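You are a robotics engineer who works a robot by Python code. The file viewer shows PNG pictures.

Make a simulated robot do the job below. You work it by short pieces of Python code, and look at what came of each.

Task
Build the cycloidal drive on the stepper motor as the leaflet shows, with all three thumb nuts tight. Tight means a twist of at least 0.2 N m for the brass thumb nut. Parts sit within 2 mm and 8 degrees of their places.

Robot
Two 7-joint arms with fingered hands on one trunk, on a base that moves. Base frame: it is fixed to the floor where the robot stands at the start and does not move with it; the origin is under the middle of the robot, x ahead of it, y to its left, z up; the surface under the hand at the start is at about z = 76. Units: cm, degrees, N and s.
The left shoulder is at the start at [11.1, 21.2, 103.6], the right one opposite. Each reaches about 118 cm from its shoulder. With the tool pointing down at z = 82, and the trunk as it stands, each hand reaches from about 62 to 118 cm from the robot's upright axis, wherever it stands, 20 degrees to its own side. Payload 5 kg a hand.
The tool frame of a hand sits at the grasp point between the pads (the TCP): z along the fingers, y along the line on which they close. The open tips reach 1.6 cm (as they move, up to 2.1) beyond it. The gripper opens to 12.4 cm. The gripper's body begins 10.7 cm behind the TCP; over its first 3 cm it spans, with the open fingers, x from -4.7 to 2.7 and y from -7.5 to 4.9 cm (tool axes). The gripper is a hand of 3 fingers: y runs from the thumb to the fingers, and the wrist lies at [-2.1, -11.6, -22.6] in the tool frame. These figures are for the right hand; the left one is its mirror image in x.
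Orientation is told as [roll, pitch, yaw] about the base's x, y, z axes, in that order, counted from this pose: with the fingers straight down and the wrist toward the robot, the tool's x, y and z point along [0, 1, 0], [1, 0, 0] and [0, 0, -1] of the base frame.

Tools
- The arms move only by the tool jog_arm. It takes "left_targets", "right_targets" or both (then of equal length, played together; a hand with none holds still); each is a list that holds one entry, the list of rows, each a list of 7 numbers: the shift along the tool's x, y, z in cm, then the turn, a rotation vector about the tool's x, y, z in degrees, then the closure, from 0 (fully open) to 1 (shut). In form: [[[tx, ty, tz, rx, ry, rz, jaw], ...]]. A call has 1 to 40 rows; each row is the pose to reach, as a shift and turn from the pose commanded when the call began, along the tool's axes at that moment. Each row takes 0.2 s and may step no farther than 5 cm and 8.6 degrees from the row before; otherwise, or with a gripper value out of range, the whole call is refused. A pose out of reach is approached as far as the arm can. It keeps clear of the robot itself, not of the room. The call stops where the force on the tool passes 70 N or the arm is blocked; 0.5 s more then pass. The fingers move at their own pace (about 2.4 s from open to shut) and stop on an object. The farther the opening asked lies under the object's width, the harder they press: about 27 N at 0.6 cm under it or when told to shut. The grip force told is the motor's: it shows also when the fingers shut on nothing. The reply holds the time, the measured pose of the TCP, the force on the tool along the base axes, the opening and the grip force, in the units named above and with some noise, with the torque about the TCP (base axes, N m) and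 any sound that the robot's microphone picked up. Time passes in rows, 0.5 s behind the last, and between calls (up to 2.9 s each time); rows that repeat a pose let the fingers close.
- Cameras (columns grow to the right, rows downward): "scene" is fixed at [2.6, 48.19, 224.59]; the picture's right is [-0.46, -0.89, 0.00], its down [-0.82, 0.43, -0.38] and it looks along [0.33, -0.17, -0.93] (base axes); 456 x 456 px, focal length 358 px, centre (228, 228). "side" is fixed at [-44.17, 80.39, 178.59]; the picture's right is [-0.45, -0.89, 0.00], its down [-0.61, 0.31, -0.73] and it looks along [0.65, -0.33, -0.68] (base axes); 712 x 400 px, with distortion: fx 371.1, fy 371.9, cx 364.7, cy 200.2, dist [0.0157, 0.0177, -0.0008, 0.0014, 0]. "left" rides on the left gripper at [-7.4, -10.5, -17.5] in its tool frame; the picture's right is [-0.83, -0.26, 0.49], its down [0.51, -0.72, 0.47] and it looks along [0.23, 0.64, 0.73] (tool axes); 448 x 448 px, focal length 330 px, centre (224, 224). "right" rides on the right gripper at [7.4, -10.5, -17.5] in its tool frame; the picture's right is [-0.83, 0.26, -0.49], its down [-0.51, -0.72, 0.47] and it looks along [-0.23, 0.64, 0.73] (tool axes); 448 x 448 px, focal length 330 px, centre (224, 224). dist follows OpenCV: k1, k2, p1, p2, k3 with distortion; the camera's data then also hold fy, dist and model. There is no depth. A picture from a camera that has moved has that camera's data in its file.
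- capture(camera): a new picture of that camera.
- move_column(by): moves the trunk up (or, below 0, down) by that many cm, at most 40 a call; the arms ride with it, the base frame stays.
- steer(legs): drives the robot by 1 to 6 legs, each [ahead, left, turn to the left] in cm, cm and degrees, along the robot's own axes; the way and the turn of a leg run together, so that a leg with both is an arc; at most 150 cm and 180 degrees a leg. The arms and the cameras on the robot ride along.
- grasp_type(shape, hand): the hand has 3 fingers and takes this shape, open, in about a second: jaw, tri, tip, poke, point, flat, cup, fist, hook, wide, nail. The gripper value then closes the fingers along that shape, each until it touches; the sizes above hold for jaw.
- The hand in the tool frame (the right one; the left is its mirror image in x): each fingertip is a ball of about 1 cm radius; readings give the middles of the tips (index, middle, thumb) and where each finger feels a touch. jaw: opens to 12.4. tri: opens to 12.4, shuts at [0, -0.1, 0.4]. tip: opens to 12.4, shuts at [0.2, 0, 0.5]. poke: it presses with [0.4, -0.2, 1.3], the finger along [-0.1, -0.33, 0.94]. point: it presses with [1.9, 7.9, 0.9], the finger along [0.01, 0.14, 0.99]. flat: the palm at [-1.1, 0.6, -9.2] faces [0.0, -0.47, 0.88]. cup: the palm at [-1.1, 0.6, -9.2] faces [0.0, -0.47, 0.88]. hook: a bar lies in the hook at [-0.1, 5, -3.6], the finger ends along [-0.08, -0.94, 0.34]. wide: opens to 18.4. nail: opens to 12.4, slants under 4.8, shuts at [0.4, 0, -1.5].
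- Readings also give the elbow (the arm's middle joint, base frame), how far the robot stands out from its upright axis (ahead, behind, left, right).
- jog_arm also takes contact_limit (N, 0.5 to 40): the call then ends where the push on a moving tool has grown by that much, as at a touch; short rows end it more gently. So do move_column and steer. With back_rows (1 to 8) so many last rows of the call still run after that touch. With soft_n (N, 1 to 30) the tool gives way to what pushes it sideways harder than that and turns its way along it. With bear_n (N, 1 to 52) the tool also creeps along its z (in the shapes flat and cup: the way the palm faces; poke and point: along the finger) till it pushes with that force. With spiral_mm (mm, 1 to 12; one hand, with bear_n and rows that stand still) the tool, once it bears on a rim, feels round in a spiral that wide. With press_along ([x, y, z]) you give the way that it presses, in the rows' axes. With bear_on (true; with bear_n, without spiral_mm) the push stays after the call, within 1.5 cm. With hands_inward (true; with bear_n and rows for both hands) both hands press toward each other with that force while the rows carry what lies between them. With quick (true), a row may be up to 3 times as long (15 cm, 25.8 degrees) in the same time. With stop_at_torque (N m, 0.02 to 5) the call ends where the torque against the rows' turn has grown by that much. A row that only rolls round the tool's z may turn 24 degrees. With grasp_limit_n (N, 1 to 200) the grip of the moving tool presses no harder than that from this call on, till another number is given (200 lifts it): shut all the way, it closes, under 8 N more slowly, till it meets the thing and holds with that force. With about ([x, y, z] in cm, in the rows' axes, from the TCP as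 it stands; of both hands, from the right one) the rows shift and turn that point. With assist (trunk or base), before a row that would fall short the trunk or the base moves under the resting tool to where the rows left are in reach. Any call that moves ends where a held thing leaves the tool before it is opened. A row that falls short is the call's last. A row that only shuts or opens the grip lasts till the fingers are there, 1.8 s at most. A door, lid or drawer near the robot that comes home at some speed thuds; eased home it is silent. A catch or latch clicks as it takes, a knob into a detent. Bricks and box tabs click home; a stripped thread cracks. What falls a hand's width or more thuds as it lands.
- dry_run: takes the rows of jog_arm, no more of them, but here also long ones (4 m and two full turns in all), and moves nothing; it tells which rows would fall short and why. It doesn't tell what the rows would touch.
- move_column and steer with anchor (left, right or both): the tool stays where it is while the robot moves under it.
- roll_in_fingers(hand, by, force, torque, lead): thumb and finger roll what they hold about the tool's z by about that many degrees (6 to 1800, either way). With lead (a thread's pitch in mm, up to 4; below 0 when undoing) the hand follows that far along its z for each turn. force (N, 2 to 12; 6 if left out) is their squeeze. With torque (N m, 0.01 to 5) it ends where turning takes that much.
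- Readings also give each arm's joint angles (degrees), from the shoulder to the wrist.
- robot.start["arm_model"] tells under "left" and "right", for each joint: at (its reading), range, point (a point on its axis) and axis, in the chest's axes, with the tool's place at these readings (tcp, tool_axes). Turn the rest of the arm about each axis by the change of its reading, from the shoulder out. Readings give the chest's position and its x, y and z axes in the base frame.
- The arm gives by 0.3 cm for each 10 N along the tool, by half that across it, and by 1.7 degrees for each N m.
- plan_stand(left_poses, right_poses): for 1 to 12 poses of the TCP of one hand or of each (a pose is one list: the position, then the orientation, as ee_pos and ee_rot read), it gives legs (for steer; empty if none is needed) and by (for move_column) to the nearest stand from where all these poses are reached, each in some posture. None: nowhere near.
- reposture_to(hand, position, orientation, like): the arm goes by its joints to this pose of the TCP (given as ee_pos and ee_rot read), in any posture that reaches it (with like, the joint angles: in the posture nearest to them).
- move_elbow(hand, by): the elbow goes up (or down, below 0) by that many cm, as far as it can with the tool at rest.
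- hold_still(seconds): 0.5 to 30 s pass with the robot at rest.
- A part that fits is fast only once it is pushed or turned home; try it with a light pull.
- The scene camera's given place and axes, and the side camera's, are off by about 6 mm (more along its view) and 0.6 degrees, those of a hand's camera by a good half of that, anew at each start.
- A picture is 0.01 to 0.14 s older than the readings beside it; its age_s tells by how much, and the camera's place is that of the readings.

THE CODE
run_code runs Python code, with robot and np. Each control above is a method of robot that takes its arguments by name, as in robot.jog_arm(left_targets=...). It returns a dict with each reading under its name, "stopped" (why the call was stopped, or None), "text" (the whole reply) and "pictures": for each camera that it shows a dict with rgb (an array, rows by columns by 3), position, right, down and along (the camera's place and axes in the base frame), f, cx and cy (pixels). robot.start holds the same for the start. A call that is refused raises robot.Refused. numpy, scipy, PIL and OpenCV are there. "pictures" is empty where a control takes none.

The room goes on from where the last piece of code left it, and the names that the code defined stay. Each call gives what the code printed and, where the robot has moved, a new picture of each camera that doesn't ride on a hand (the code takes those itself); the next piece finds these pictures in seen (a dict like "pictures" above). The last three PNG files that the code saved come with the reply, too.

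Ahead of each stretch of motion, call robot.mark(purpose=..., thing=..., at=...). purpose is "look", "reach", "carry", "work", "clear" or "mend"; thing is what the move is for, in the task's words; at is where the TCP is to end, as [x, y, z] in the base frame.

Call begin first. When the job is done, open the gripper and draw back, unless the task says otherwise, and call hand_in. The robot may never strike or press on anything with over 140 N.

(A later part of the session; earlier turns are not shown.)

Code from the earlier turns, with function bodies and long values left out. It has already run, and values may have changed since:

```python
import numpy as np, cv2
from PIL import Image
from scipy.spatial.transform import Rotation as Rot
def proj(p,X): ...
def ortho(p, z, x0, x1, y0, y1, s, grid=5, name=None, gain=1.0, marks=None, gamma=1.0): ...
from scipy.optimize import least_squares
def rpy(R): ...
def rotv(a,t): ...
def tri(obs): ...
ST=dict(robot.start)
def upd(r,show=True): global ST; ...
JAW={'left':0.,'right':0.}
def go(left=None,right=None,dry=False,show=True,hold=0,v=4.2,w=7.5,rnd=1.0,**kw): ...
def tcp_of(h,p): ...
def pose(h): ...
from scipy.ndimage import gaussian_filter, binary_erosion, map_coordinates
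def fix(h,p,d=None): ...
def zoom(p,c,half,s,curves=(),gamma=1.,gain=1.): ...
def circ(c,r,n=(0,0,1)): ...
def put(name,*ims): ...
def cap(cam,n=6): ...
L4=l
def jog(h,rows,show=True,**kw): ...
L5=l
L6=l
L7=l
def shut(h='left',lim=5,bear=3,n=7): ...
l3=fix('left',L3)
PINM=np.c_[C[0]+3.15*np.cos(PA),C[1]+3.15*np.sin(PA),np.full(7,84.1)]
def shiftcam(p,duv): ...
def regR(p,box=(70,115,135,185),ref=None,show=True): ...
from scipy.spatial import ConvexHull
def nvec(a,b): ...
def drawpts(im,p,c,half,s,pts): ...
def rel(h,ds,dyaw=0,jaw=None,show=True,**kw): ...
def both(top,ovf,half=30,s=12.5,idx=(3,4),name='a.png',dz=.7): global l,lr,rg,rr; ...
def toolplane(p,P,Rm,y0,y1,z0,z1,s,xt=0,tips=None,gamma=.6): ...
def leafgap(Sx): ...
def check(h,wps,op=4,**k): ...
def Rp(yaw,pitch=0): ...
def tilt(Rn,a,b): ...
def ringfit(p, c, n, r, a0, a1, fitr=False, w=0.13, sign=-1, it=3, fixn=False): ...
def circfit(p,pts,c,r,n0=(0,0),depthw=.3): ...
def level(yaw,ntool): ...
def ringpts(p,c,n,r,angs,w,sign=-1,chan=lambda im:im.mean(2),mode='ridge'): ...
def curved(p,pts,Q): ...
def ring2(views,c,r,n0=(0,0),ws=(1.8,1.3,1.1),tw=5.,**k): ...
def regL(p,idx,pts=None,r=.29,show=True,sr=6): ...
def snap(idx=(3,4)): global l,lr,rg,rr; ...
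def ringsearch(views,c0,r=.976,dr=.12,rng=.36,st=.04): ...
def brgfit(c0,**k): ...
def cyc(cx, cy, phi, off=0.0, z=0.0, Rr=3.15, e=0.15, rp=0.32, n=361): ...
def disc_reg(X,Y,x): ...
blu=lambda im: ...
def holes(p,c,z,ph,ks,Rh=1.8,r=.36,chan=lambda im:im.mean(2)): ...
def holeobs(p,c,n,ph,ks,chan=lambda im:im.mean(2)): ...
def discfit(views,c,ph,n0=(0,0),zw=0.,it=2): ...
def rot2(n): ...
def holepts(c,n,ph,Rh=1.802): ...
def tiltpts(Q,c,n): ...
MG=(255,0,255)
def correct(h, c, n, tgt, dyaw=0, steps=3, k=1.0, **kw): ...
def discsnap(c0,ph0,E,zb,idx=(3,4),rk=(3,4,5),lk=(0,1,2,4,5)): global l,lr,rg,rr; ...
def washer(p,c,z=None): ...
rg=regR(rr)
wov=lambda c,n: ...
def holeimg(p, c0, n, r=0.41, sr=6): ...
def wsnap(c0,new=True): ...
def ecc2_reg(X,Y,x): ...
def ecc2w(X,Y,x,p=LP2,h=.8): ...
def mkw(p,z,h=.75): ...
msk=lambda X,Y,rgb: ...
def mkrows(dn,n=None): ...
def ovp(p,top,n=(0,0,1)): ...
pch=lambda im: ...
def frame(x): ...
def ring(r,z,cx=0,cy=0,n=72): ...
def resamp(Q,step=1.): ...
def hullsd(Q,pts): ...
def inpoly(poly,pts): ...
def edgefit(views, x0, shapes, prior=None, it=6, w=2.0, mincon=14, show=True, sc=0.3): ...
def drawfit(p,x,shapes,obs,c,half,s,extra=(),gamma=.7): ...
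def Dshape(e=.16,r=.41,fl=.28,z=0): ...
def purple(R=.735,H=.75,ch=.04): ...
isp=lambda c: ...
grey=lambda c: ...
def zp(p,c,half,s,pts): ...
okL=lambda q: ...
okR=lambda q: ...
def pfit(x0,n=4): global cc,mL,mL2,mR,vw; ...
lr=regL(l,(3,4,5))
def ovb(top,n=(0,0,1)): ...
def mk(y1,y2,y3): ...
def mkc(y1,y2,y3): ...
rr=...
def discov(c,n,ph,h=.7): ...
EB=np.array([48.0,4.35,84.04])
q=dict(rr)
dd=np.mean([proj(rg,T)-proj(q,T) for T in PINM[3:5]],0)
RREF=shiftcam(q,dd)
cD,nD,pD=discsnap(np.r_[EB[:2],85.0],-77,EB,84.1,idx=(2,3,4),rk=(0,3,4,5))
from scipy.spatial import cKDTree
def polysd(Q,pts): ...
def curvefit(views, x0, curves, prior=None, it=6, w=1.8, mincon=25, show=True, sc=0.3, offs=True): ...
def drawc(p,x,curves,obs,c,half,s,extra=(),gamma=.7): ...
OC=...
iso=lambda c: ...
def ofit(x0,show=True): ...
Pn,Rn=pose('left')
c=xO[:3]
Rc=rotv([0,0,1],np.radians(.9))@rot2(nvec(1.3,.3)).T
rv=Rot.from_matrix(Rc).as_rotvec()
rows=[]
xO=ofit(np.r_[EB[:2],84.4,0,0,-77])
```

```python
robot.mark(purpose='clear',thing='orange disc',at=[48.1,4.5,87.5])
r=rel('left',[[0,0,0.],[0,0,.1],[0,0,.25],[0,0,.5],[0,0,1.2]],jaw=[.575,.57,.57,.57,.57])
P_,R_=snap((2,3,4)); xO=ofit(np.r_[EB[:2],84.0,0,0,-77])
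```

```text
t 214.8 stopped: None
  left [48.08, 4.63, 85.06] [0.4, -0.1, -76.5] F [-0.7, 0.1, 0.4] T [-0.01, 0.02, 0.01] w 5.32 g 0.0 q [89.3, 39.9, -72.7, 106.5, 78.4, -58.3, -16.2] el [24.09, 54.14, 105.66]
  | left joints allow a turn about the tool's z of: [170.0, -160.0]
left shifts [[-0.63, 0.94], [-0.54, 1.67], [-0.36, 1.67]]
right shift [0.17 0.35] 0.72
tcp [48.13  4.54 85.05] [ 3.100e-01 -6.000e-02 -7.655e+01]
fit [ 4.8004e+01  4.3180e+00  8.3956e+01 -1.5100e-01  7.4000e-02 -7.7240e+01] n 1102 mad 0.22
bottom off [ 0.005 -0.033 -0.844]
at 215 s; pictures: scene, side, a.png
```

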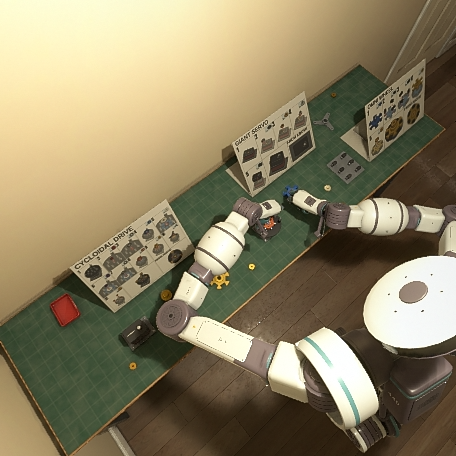

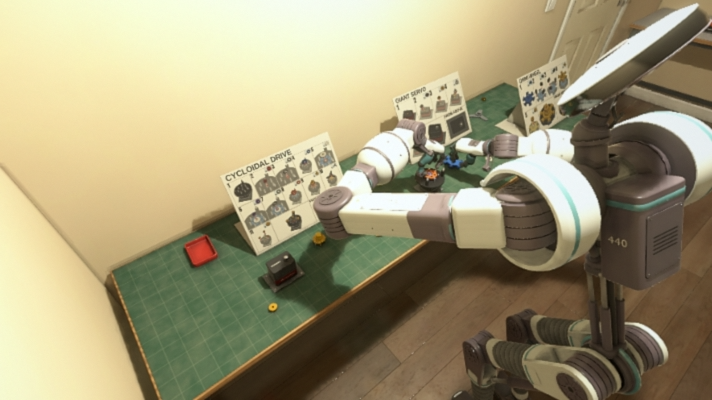

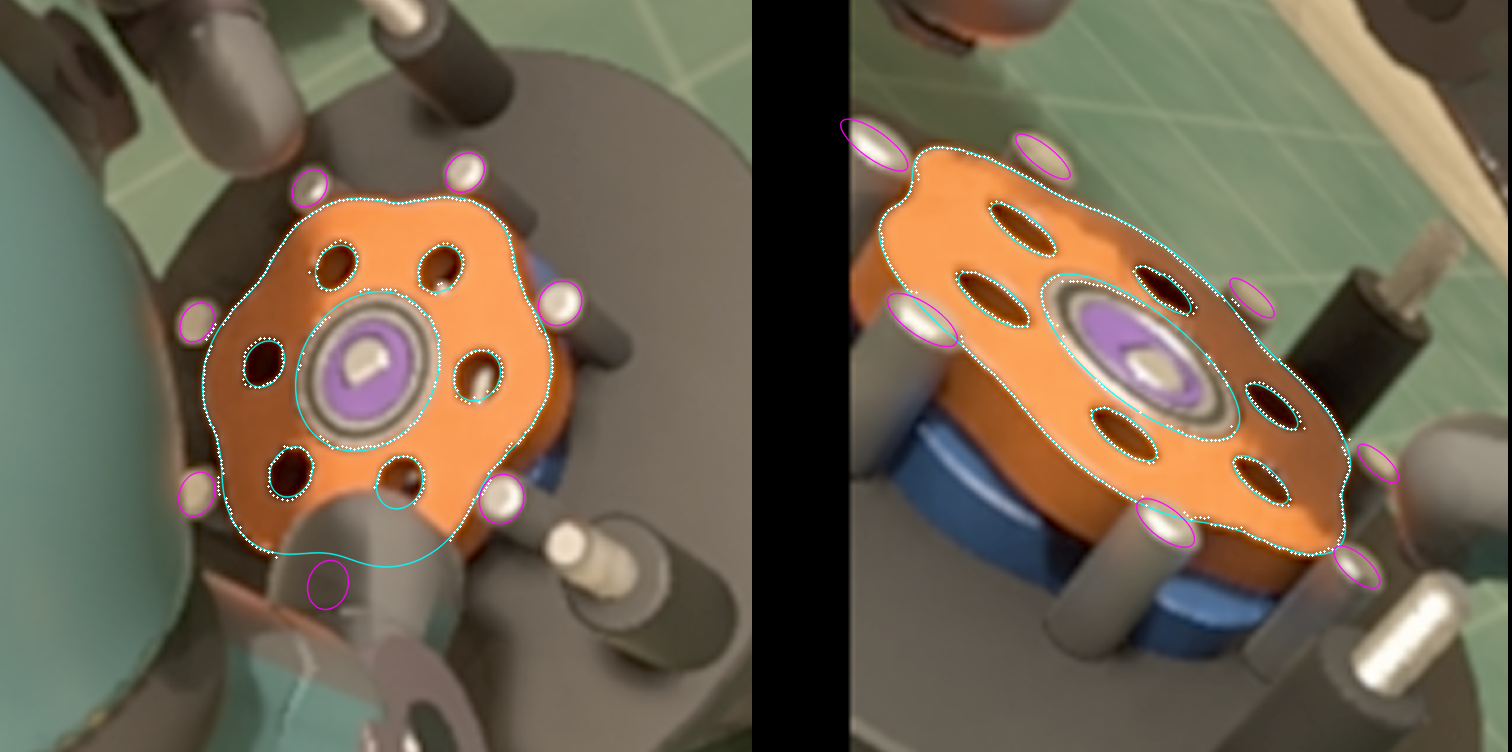

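```python
ORANGE=xO.copy()
sc_=cap('scene',6); put('b.png',ortho(sc_,78.5,33,50,46,66,25))
Hb=np.array([41.0,55.7,78.5])
wps=[(P_+[0,0,3],R_,.58,2.2),((45,16,89),Rp(-73,-1),.6),((40,44,87),Rp(-62,-1),.6),((40.6,55.4,83.5),Rp(-60,-1),.6,3.2)]
check('left',wps,op=5)
r=go(left=wps,dry=True)
if 'every row' in r['text']:
    robot.mark(purpose='reach',thing='yellow output hub',at=[41,55.7,78])
    r=go(left=wps)
    LH=cap('left',10); P_,R_=tcp_of('left',LH); put('a.png',zoom(LH,Hb,60,6,gamma=.7),LH['rgb'])
```

```text
rows 18 leaflet gap 7.4 other hand 4.9
rows 18 every row is in reach
left fingertips at the last pose, as now bent (base frame): [[42.1, 52.0, 84.6], [41.2, 56.6, 89.8], [38.5, 58.5, 84.7]]
t 218.9 stopped: None
  left [40.47, 55.42, 83.59] [0.3, -1.0, -60.3] F [0.9, 0.6, -0.1] T [-0.02, 0.02, -0.01] w 5.0 g 0.1 q [70.5, 86.6, -61.9, 100.4, 119.3, -49.0, -64.2] el [-4.88, 73.6, 119.91]
  | left joints allow a turn about the tool's z of: [140.0, -30.0]
at 219 s; pictures: scene, side, b.png, a.png
```

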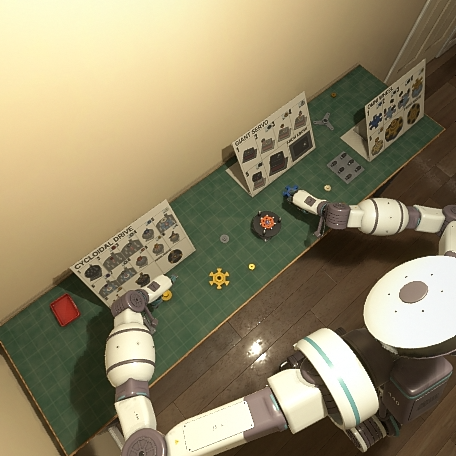

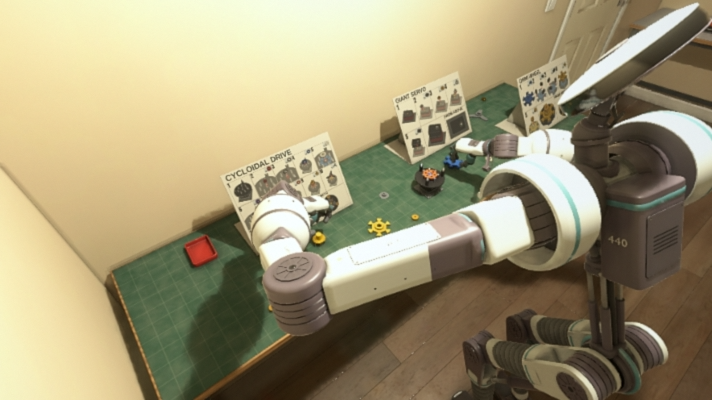

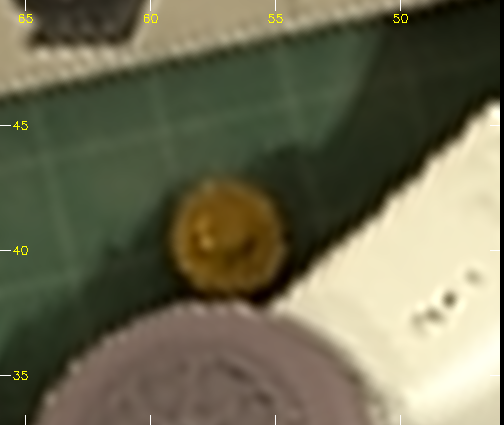

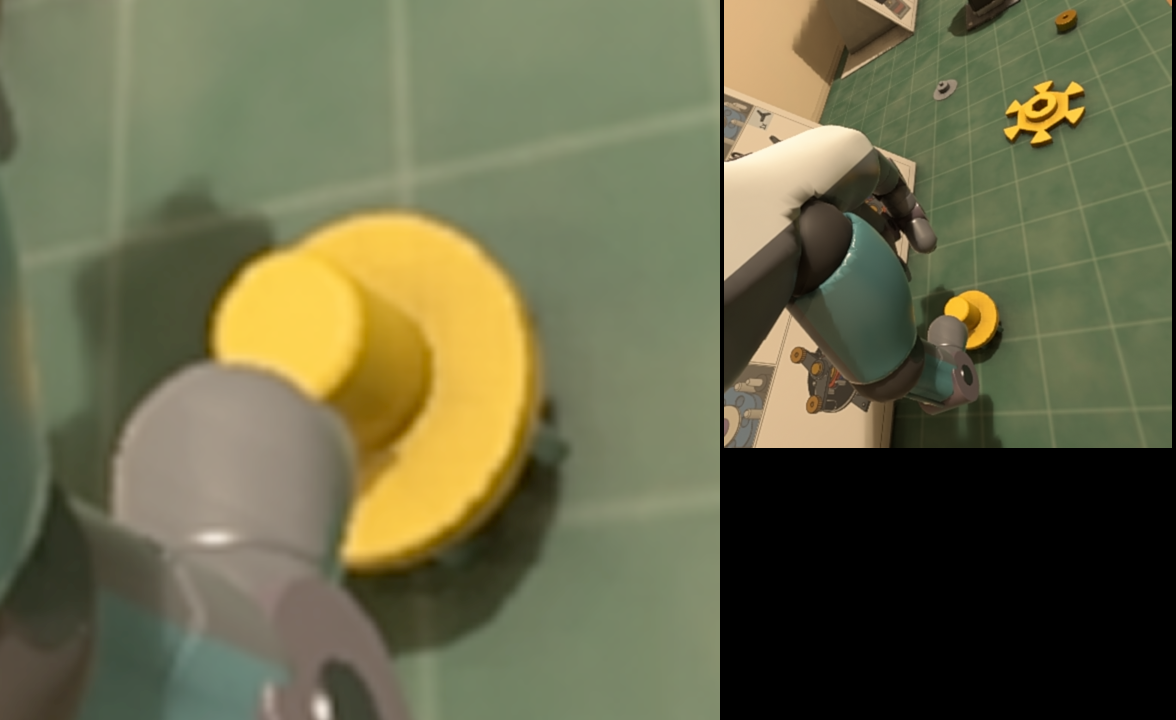

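```python
ims=[];nm=[]
for k,v in list(globals().items()):
    if isinstance(v,dict) and 'rgb' in v and 'along' in v and v['rgb'].shape[0]==448 and v['rgb'].shape[1]==448:
        d=Hb-np.array(v['position'])
        if d@v['along']>0:
            uv=proj(v,Hb)
            if (uv>5).all() and (uv<443).all(): print(k,uv.round(),np.linalg.norm(d).round(),np.degrees(np.arcsin(-d[2]/np.linalg.norm(d))).round()); nm.append(k); hf=330*4/np.linalg.norm(d); ims.append(zoom(v,Hb,hf,190/hf,gamma=.7))
if ims: put('a.png',*ims[:4])
put('b.png',zoom(LH,proj(LH,Hb)+[15,18],25,16,gamma=.55))
sd_=cap('side',12); put('c.png',zoom(sd_,Hb,14,20,gamma=.7))
```

```text
L1 [345. 330.] 69.0 73.0
L2 [316. 296.] 41.0 66.0
L3 [190. 182.] 32.0 37.0
l3 [190. 182.] 32.0 37.0
l2 [314. 295.] 42.0 66.0
L4 [161. 153.] 30.0 31.0
L5 [114. 266.] 36.0 36.0
L6 [ 94. 301.] 35.0 36.0
L7 [ 48. 329.] 32.0 32.0
l1 [343. 329.] 69.0 73.0
LH [245. 315.] 26.0 58.0
at 219 s; pictures: a.png, b.png, c.png
```

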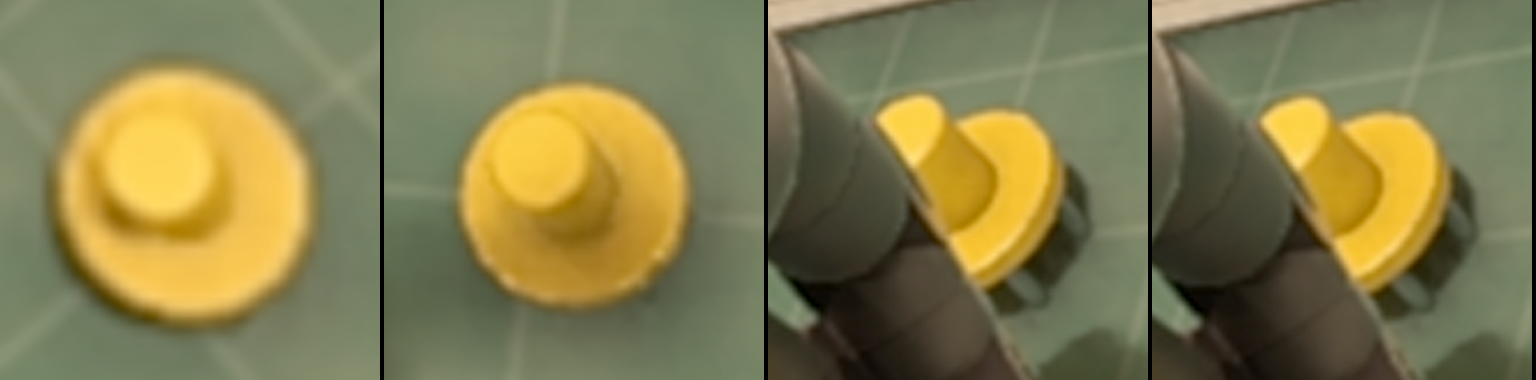

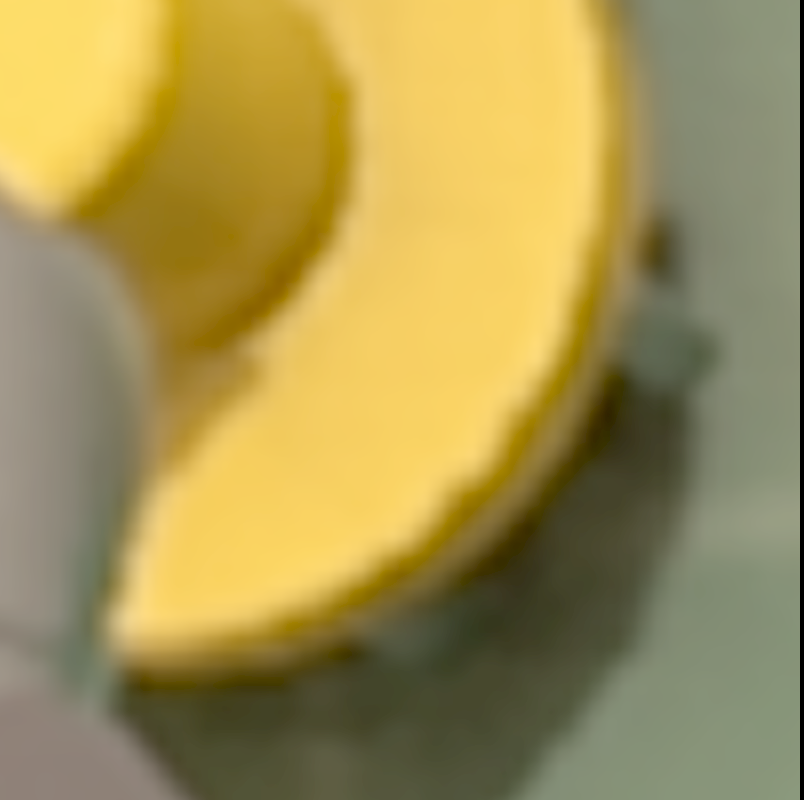

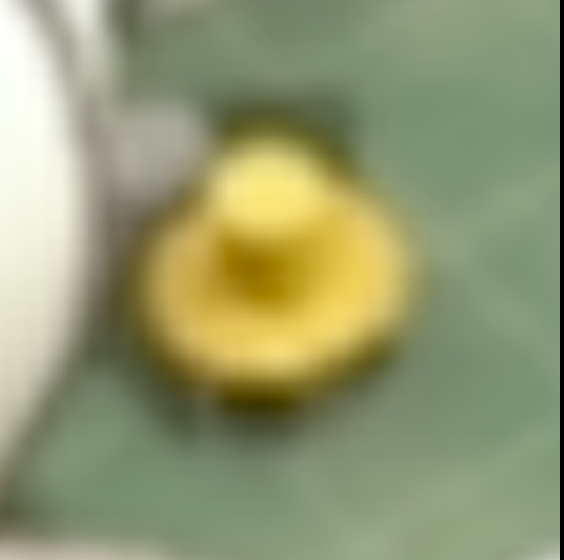

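```python
V=[LH,l3]+[fix('left',v) for v in(L4,L5,L6,L7)]
put('b.png',*[zoom(v,Hb,40,4.5,gamma=.7) for v in V[2:]])
# rough start
tb=tri([(LH,*zp(LH,Hb,60,6,(287,327))),(l3,*zp(l3,Hb,330*4/32,190/(330*4/32),(1290-1152,133)))]); print(tb)
def hubc(zf,zb,Rf=2.3,Rb=.97,tf=.5): return [ring(Rf,zf,n=360),ring(Rb,zb,n=200),ring(Rb,zf,n=200),ring(Rf,zf-tf,n=360)]
x=np.r_[tb[:2],76,0,0,0]; cs=hubc(2.35,tb[2]-76)
put('a.png',*[drawc(p,x,cs,[],Hb,50,7,[circ([x[0],x[1],76],1.8)]) for p in V[:2]])
```

```text
[41.09838208 55.80891387 80.30051355]
at 219 s; pictures: b.png, a.png
```

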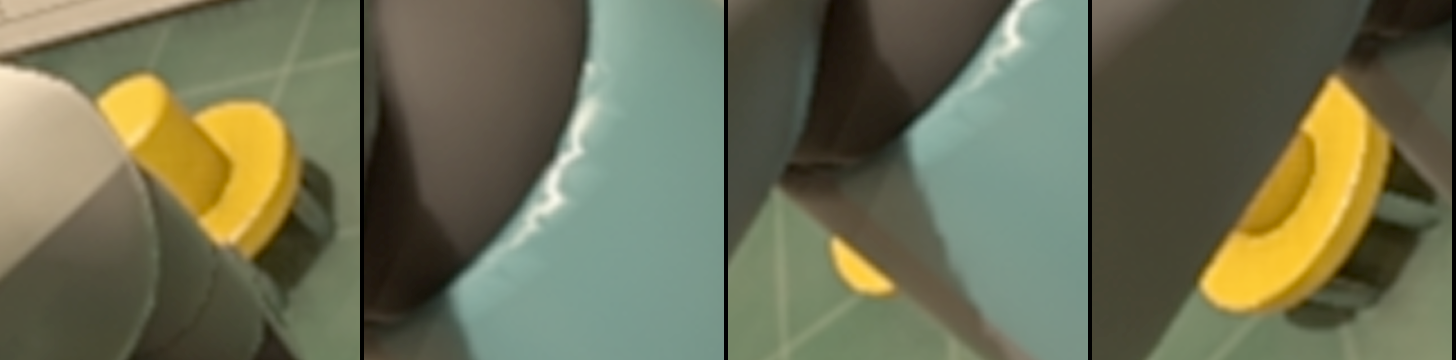

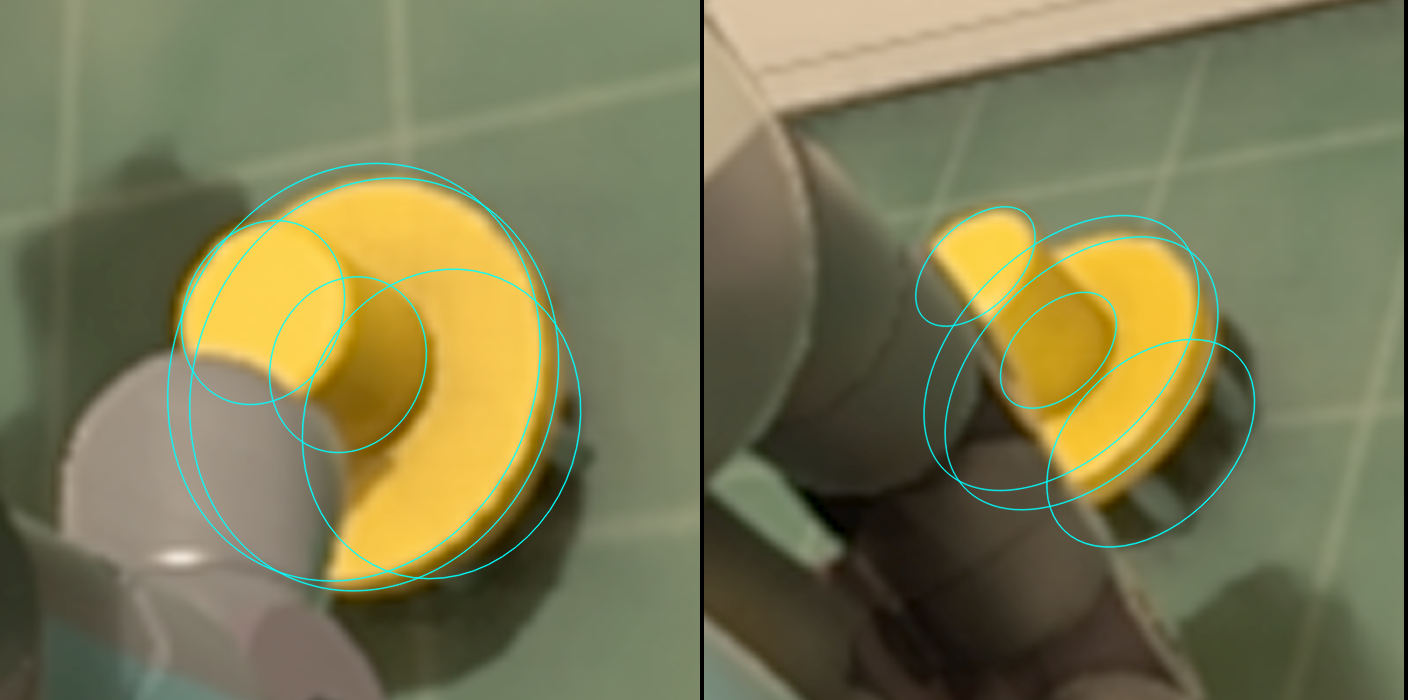

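```python
def edges(p,Q,ok,w=2.,mincon=20):
    a=(Q[:,0]*np.roll(Q[:,1],-1)-Q[:,1]*np.roll(Q[:,0],-1)).sum(); Q=Q if a>0 else Q[::-1]; im=p['rgb'].astype(float)
    q=resamp(Q,.9); tq=np.roll(q,-1,0)-np.roll(q,1,0); nq=np.c_[tq[:,1],-tq[:,0]]; nq/=np.linalg.norm(nq,axis=1)[:,None]
    s=np.linspace(-w,w,41); U=q[:,None]+s[None,:,None]*nq[:,None]
    pr=np.stack([map_coordinates(im[...,c],[U[...,1]-.5,U[...,0]-.5],order=3,mode='nearest') for c in range(3)],-1)
    ci,co=pr[:,:4].mean(1),pr[:,-4:].mean(1); d=co-ci; con=np.linalg.norm(d,axis=1); al=((pr-ci[:,None])*d[:,None]).sum(-1)/np.maximum(con,1)[:,None]**2
    gr=np.gradient(al,axis=1); i=np.argmax(gr[:,2:-2],1)+2; g3=np.stack([gr[np.arange(len(i)),i+j] for j in(-1,0,1)],1); off=s[i]+(s[1]-s[0])*np.clip(.5*(g3[:,0]-g3[:,2])/np.minimum(g3[:,0]-2*g3[:,1]+g3[:,2],-1e-9),-1,1)
    m=(con>mincon)&(i>2)&(i<38)&ok(q,ci,co); return (q+off[:,None]*nq)[m]
def hullpoly(Q): return resamp(Q[ConvexHull(Q).vertices],.2)
isy=lambda c:(c[:,2]<.55*c[:,1])&(c[:,0]>1.1*c[:,1])&(c[:,0]>70)
isg=lambda c:(c[:,1]>c[:,0]*.97)
VV=[LH,l3,V[2],V[5]]
def hubQ(p,y,off):
    c=np.r_[y[:2],0]; zf,zb,Rf,Rb,tf=y[2:7]; f=lambda X:hullpoly(proj(p,c+X)+off)
    return [f(np.vstack([ring(Rf,zf),ring(Rf,zf-tf)])),f(ring(Rf,zf)),f(ring(Rb,zb)),f(np.vstack([ring(Rb,zb),ring(Rb,zf)]))]
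oks=[lambda q,a,b:isy(a)&isg(b),lambda q,a,b:isy(a)&isy(b)&(a[:,0]>b[:,0]+25),lambda q,a,b:isy(a)&(a[:,0]>190)&(isg(b)|(isy(b)&(a[:,0]>b[:,0]+25))),lambda q,a,b:isy(a)&(isg(b)|(isy(b)&(a[:,0]<b[:,0]-20)))]
y=np.r_[41.08,55.8,78.15,80.3,2.25,1.0,.45,np.zeros(6)]; offs=lambda y,i:np.zeros(2) if i==0 else y[5+2*i:7+2*i]
for it in range(6):
    ob=[[edges(p,Q,ok,3.5 if it<3 else 2) for Q,ok in zip(hubQ(p,y,offs(y,i)),oks)] for i,p in enumerate(VV)]
    f=lambda y:np.r_[np.concatenate([polysd(Q,pts) for i,p in enumerate(VV) for Q,pts in zip(hubQ(p,y,offs(y,i)),ob[i]) if len(pts)]),y[7:]*1.]
    s_=least_squares(f,y,loss='cauchy',f_scale=.5,jac=lambda y:np.stack([(f(y+d)-f(y-d))/(2*d.sum()) for d in np.diag([.01]*7+[.1]*6)],1),max_nfev=10); y=s_.x
print(y.round(3),np.median(abs(s_.fun)))
ims=[]
for i,p in enumerate(VV):
    q=shiftcam(p,offs(y,i)); ims.append(drawc(q,np.r_[y[:2],76,0,0,0],hubc(y[2]-76,y[3]-76,y[4],y[5],y[6]),[],Hb,45,8 if i<2 else 8,[circ([y[0],y[1],76],1.8)],gamma=.55))
put('a.png',*ims[:2]); put('b.png',*ims[2:])
```

```text
[ 41.582  55.641  77.232  79.426   2.308   1.031   0.536  -9.97   -0.239
  -9.873  -1.217 -12.089   3.049] 0.13129355006956162
at 219 s; pictures: a.png, b.png
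```

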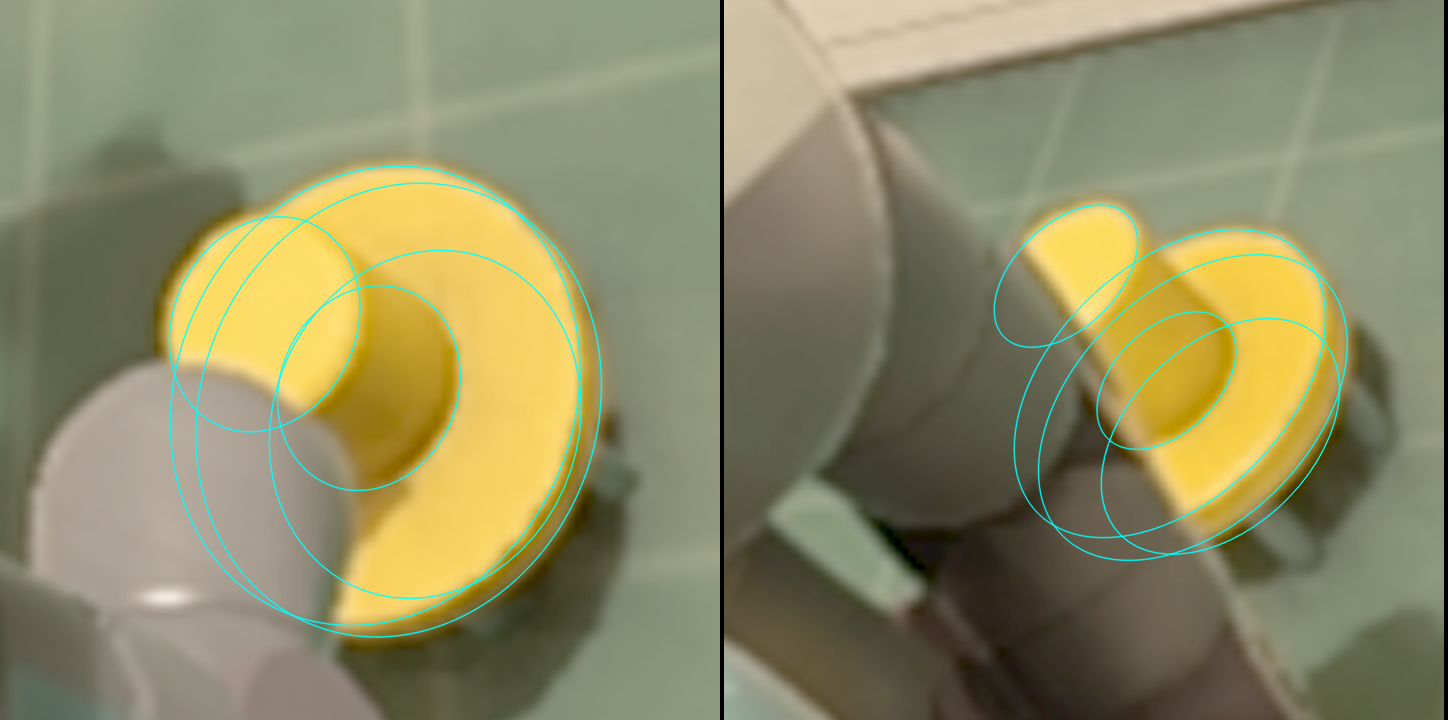

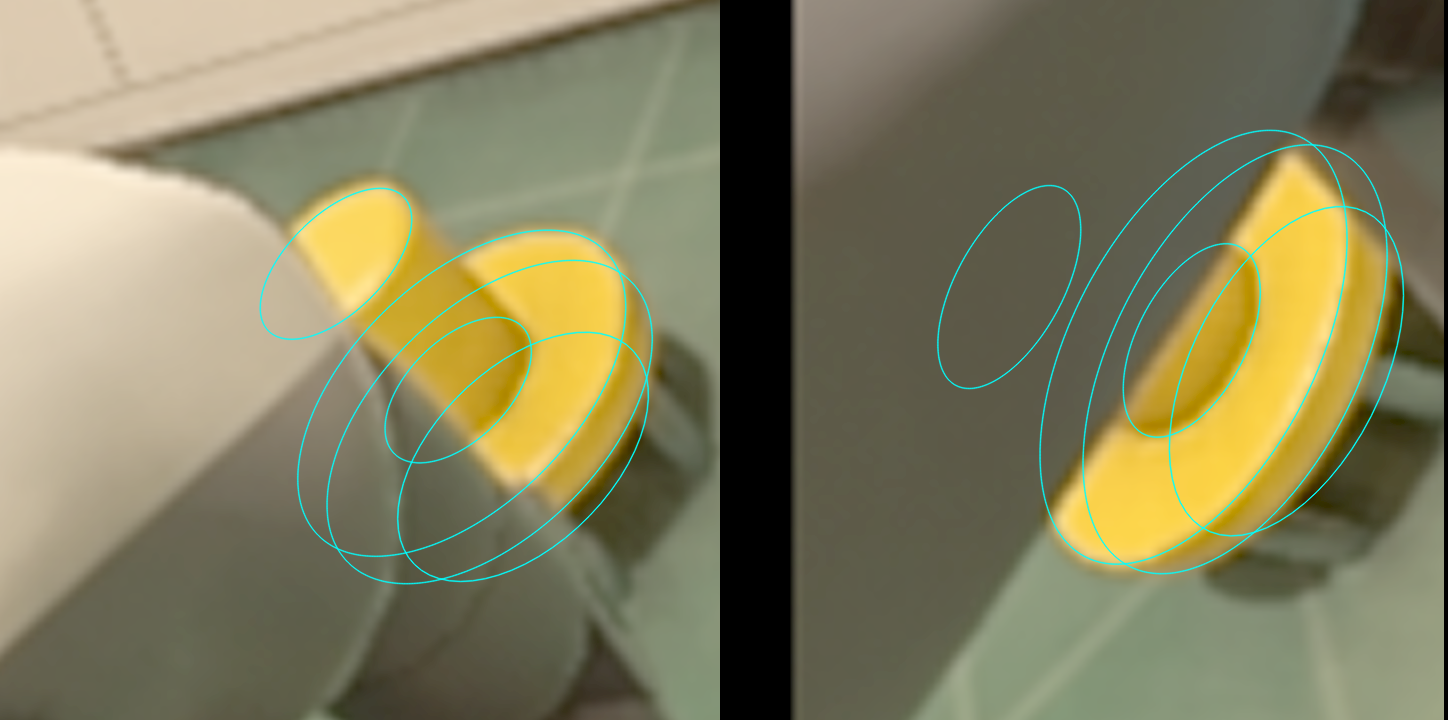

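```python
rob=lambda r,s:np.sign(r)*s*np.sqrt(np.log1p((r/s)**2))
y=np.r_[41.1,55.8,78.2,80.3,2.23,1.0,.52,np.zeros(6)]
for it in range(5):
    ob=[[edges(p,Q,ok,3.5 if it<2 else 2) for Q,ok in zip(hubQ(p,y,offs(y,i)),oks)] for i,p in enumerate(VV)]
    f=lambda y:np.r_[rob(np.concatenate([polysd(Q,pts) for i,p in enumerate(VV) for Q,pts in zip(hubQ(p,y,offs(y,i)),ob[i]) if len(pts)]),.5),y[7:]*1.5]
    s_=least_squares(f,y,jac=lambda y:np.stack([(f(y+d)-f(y-d))/(2*d.sum()) for d in np.diag([.01]*7+[.1]*6)],1),max_nfev=10); y=s_.x
print(y.round(3),np.median(abs(s_.fun))); HY=y.copy()
ims=[]
for i,p in enumerate(VV):
    q=shiftcam(p,offs(y,i)); th=np.radians(np.arange(90,290,.25)); zz=np.arange(77.8,75.6,-.0125)
    X=np.stack([y[0]+1.8*np.cos(th)[None]+0*zz[:,None],y[1]+1.8*np.sin(th)[None]+0*zz[:,None],zz[:,None]+0*th[None]],-1); uv=(proj(q,X)-.5).astype(np.float32)
    im=cv2.remap(p['rgb'],uv[...,0],uv[...,1],cv2.INTER_CUBIC); im=np.clip(255*(im/170.)**.8,0,255).astype(np.uint8)
    for a in range(90,290,10): cv2.line(im,((a-90)*4,0),((a-90)*4,8),(255,255,255),1); cv2.putText(im,str(a),((a-90)*4-12,22),0,.35,(255,0,0),1)
    cv2.line(im,(0,144),(800,144),(0,255,255),1); ims.append(im)
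Image.fromarray(np.vstack(ims)).save('a.png')
```

```text
[41.083 55.851 78.121 80.223  2.226  0.982  0.512 -0.637  0.752  0.816
  0.385 -1.005 -0.681] 0.15126556800130267
at 219 s; pictures: a.png
```

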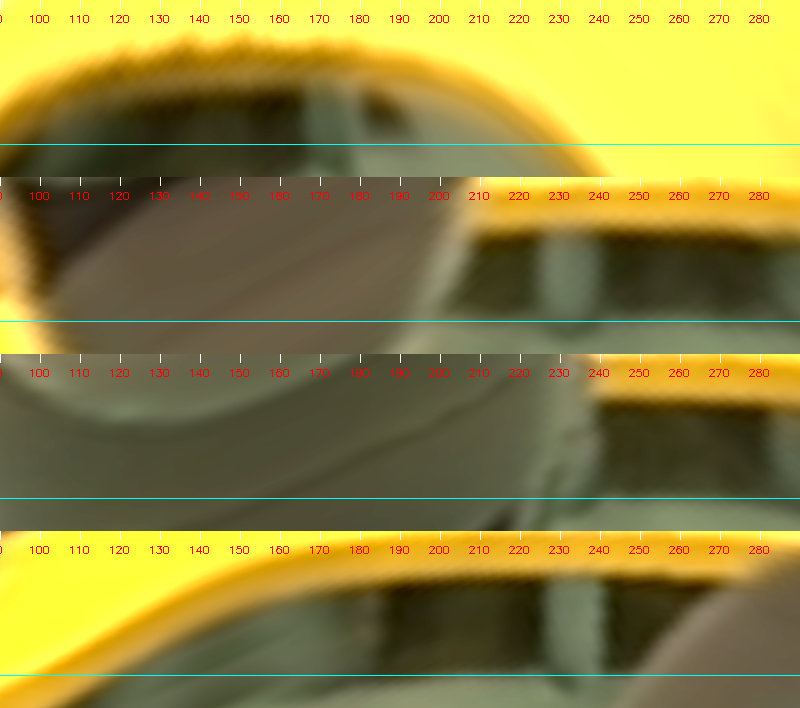

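```python
Hc=np.array([HY[0],HY[1],HY[3]]); HPH=-67.5
r=robot.grasp_type(shape='tip',hand='left'); upd(r,False); JAW['left']=0
Rk=Rp(-67.5,0); Pk=Hc-Rk@np.array([-.12,-.05,0]); Pk[2]=80.15
P_,R_=pose('left')
r=go(left=[((Pk+P_)/2*[1,1,0]+[0,0,82.6],Rp(-65,0),.6,.3),(Pk+[0,0,.5],Rk,.7,.7)])
print(ST['left_fingertips'])
LH2=cap('left',8); P_,R_=tcp_of('left',LH2)
def hubfit(views,x0,prior=(0,0,0,.05,.05,1),it=5,show=True,geo=None):
    zf,Rf,Rb,tf=HY[2]-HY[3],HY[4],HY[5],HY[6]; x=np.array(x0,float); x0=x.copy(); prior=np.array(prior)
    SH=[np.vstack([ring(Rf,zf),ring(Rf,zf-tf)]),ring(Rf,zf),ring(Rb,0),np.vstack([ring(Rb,0),ring(Rb,zf)])]
    QQ=lambda p,y:[hullpoly(proj(p,y[:3]+S_@frame(y).T)) for S_ in SH]
    for k in range(it):
        ob=[[edges(p,Q,ok,3.5 if k<2 else 1.8) for Q,ok in zip(QQ(p,x),OKS)] for p in views]
        f=lambda y:np.r_[rob(np.concatenate([polysd(Q,pts) for p,o in zip(views,ob) for Q,pts in zip(QQ(p,y),o) if len(pts)]),.4),(y-x0)*prior]
        s_=least_squares(f,x,jac=lambda y:np.stack([(f(y+d)-f(y-d))/(2*d.sum()) for d in np.diag([.01]*3+[.2]*3)],1),max_nfev=10); x=s_.x
    if show: print('hub',x.round(3),'n',[[len(a) for a in o] for o in ob],'mad',np.median(abs(s_.fun)).round(2))
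    return x,[(p,0,np.vstack(o)) for p,o in zip(views,ob)]
OKS=oks
HC=hubc(HY[2]-HY[3],0,HY[4],HY[5],HY[6])
xH,obs=hubfit([LH2],np.r_[Hc,0,0,HPH],prior=(0,0,20,1,1,1)); print(R_.T@(xH[:3]-P_),P_)
put('a.png',drawc(LH2,xH,HC,obs,Hc-[0,0,1.5],60,6))
```

```text
t 222.3 stopped: None
  left [41.28, 55.7, 80.73] [-0.3, -0.4, -67.2] F [0.3, 0.2, -0.1] T [-0.03, -0.02, 0.0] w 3.78 g 0.1 q [72.9, 82.4, -65.2, 94.9, 120.5, -53.9, -72.5] el [-2.68, 72.91, 117.63]
  | left joints allow a turn about the tool's z of: [130.0, -40.0]
[[-0.07, 2.64, 0.5], [1.19, -0.39, -5.85], [-0.09, -2.96, 0.36]]
hub [ 41.148  55.698  80.222  -0.354  -0.424 -67.52 ] n [[60, 56, 53, 40]] mad 0.17
[-0.06195884 -0.04534105  0.42353269] [41.22323437 55.6843718  80.64571655]
at 222 s; pictures: scene, side, a.png
```

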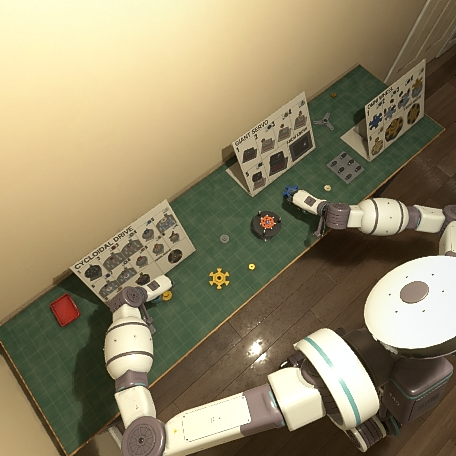

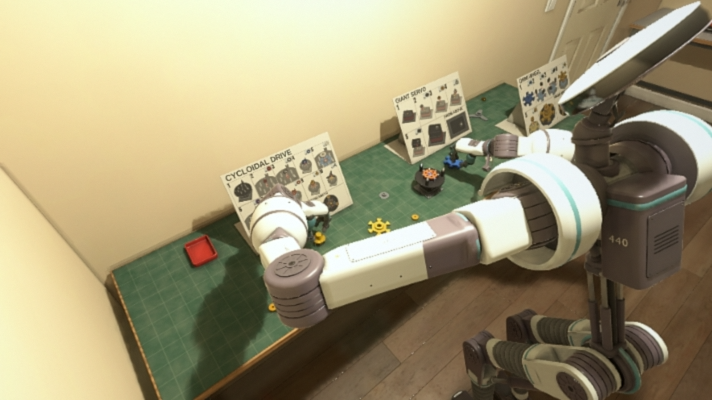

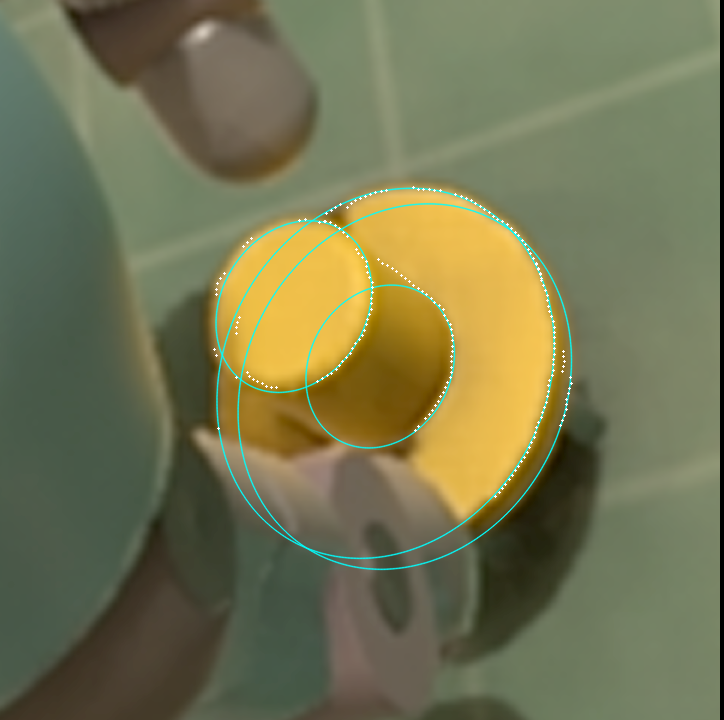

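```python
d=R_@np.array([0.03,.08,0]); d[2]=0
r=rel('left',[d+[0,0,-.3],d+[0,0,-.53]],jaw=[.75,.78])
r=shut('left',10,0,4); print(ST['left_fingertips'])
LH3=cap('left',8); P_,R_=tcp_of('left',LH3)
xH,obs=hubfit([LH3],xH,prior=(0,0,20,.3,.3,1)); print(R_.T@(xH[:3]-P_),P_)
put('a.png',drawc(LH3,xH,HC,obs,Hc-[0,0,1.5],60,6))
```

```text
t 223.2 stopped: None
  left [41.46, 55.64, 80.11] [-0.3, -0.4, -67.2] F [-0.6, 0.6, -0.6] T [0.0, 0.02, 0.0] w 2.92 g 0.0 q [72.7, 81.9, -65.3, 94.4, 120.4, -53.6, -72.6] el [-2.5, 72.83, 117.73]
  | left joints allow a turn about the tool's z of: [130.0, -40.0]
t 225.1 stopped: None
  left [41.45, 55.63, 80.1] [-0.3, -0.4, -67.2] F [-0.4, -0.9, 0.1] T [-0.01, -0.02, 0.01] w 1.8 g 10.0 q [72.7, 81.9, -65.3, 94.5, 120.4, -53.6, -72.6] el [-2.5, 72.83, 117.73]
  | left_mean force: [-0.13, 0.02, 0.1]
  | left_touch: [[-0.26, 1.01, 0.38], -, [-0.23, -0.98, 0.41]]
  | right_mean force: [0.06, 0.01, -0.02]
  | left joints allow a turn about the tool's z of: [130.0, -40.0]
[[-0.21, 1.71, 0.51], [1.17, -0.54, -6.69], [0.05, -1.8, 0.26]]
hub [ 41.325  55.391  80.253   0.517  -2.95  -67.529] n [[59, 62, 52, 33]] mad 0.17
[-0.19280124  0.19782812 -0.10481684] [41.42534184 55.64787383 80.14618393]
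at 225 s; pictures: scene, side, a.png
```

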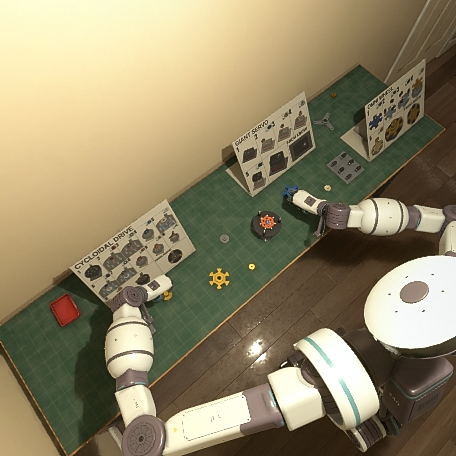

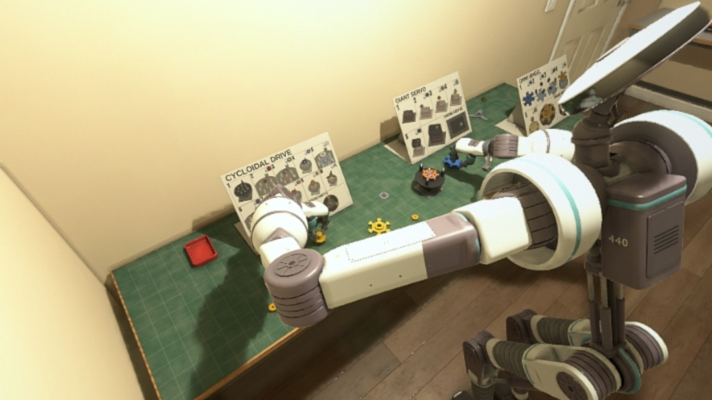

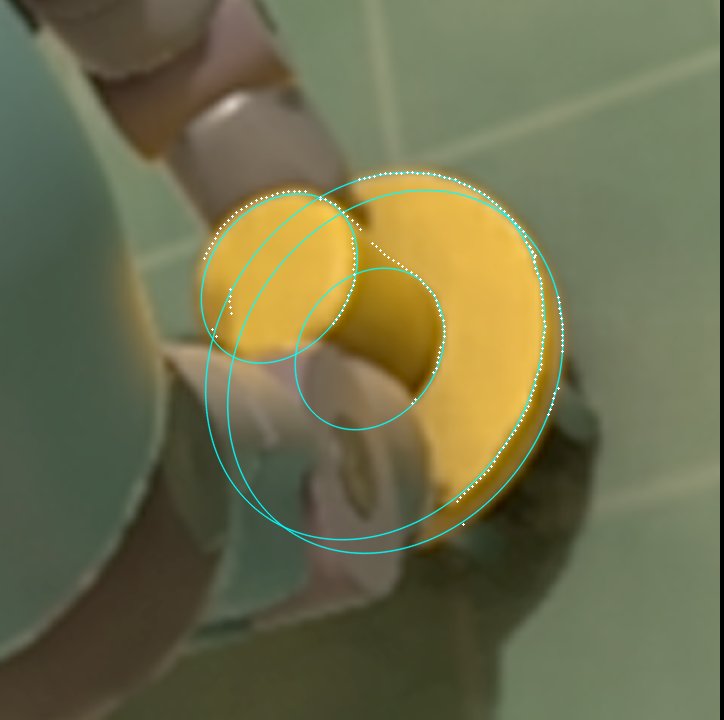

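```python
ctool=R_.T@(xH[:3]-P_); ntool=R_.T@nvec(xH[3],xH[4]); HL=HY[3]-76
CH=np.array([48.025,4.21,0])
Rf=level(-76.8,ntool); Pf=CH+[0,0,84.5+HL]-Rf@ctool; print(Pf,rpy(Rf))
wps=[(P_+[0,0,1.5],R_,1,1.),(P_+[-.6,-2,6],R_,1,3),((41,36,91),level(-71,ntool),1),((Pf[0]-1,Pf[1]+4,92.3),Rf,1),((Pf[0],Pf[1],91.4),Rf,1,2),(Pf,Rf,1,1.2)]
check('left',wps,op=2)
r=go(left=wps,dry=True)
if 'every row' in r['text']:
    robot.mark(purpose='carry',thing='yellow output hub',at=(Pf-[0,0,2.1]).round(1).tolist())
    r=go(left=wps)
    l=cap('left',8); rr=cap('right',8); P_,R_=tcp_of('left',l); top=P_+R_@ctool
    put('a.png',*[zoom(p,top-[0,0,3],85,4,[(circ(T,.32),MG) for T in PINM],gamma=.7) for p in(l,regR(rr))])
```

```text
[48.16731964  4.43992077 88.60378538] [ -0.8909395   -3.31606777 -76.77421014]
rows 22 leaflet gap 5.8 other hand 5.9
rows 22 every row is in reach
left fingertips at the last pose, as now bent (base frame): [[48.1, 2.7, 88.1], [49.0, 5.5, 95.2], [47.5, 6.1, 88.1]]
t 229.8 stopped: None
  left [48.02, 4.28, 88.52] [-0.8, -3.6, -76.9] F [0.1, -0.1, 0.0] T [0.0, 0.02, -0.01] w 1.8 g 9.5 q [91.2, 41.3, -71.8, 107.8, 83.0, -56.9, -17.0] el [24.27, 54.8, 106.75]
  | left_touch: [[-0.28, 1.03, 0.46], -, [-0.22, -0.99, 0.38]]
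  | left joints allow a turn about the tool's z of: [170.0, -160.0]
right shift [0.11 0.11] 0.73
at 230 s; pictures: scene, side, a.png
```

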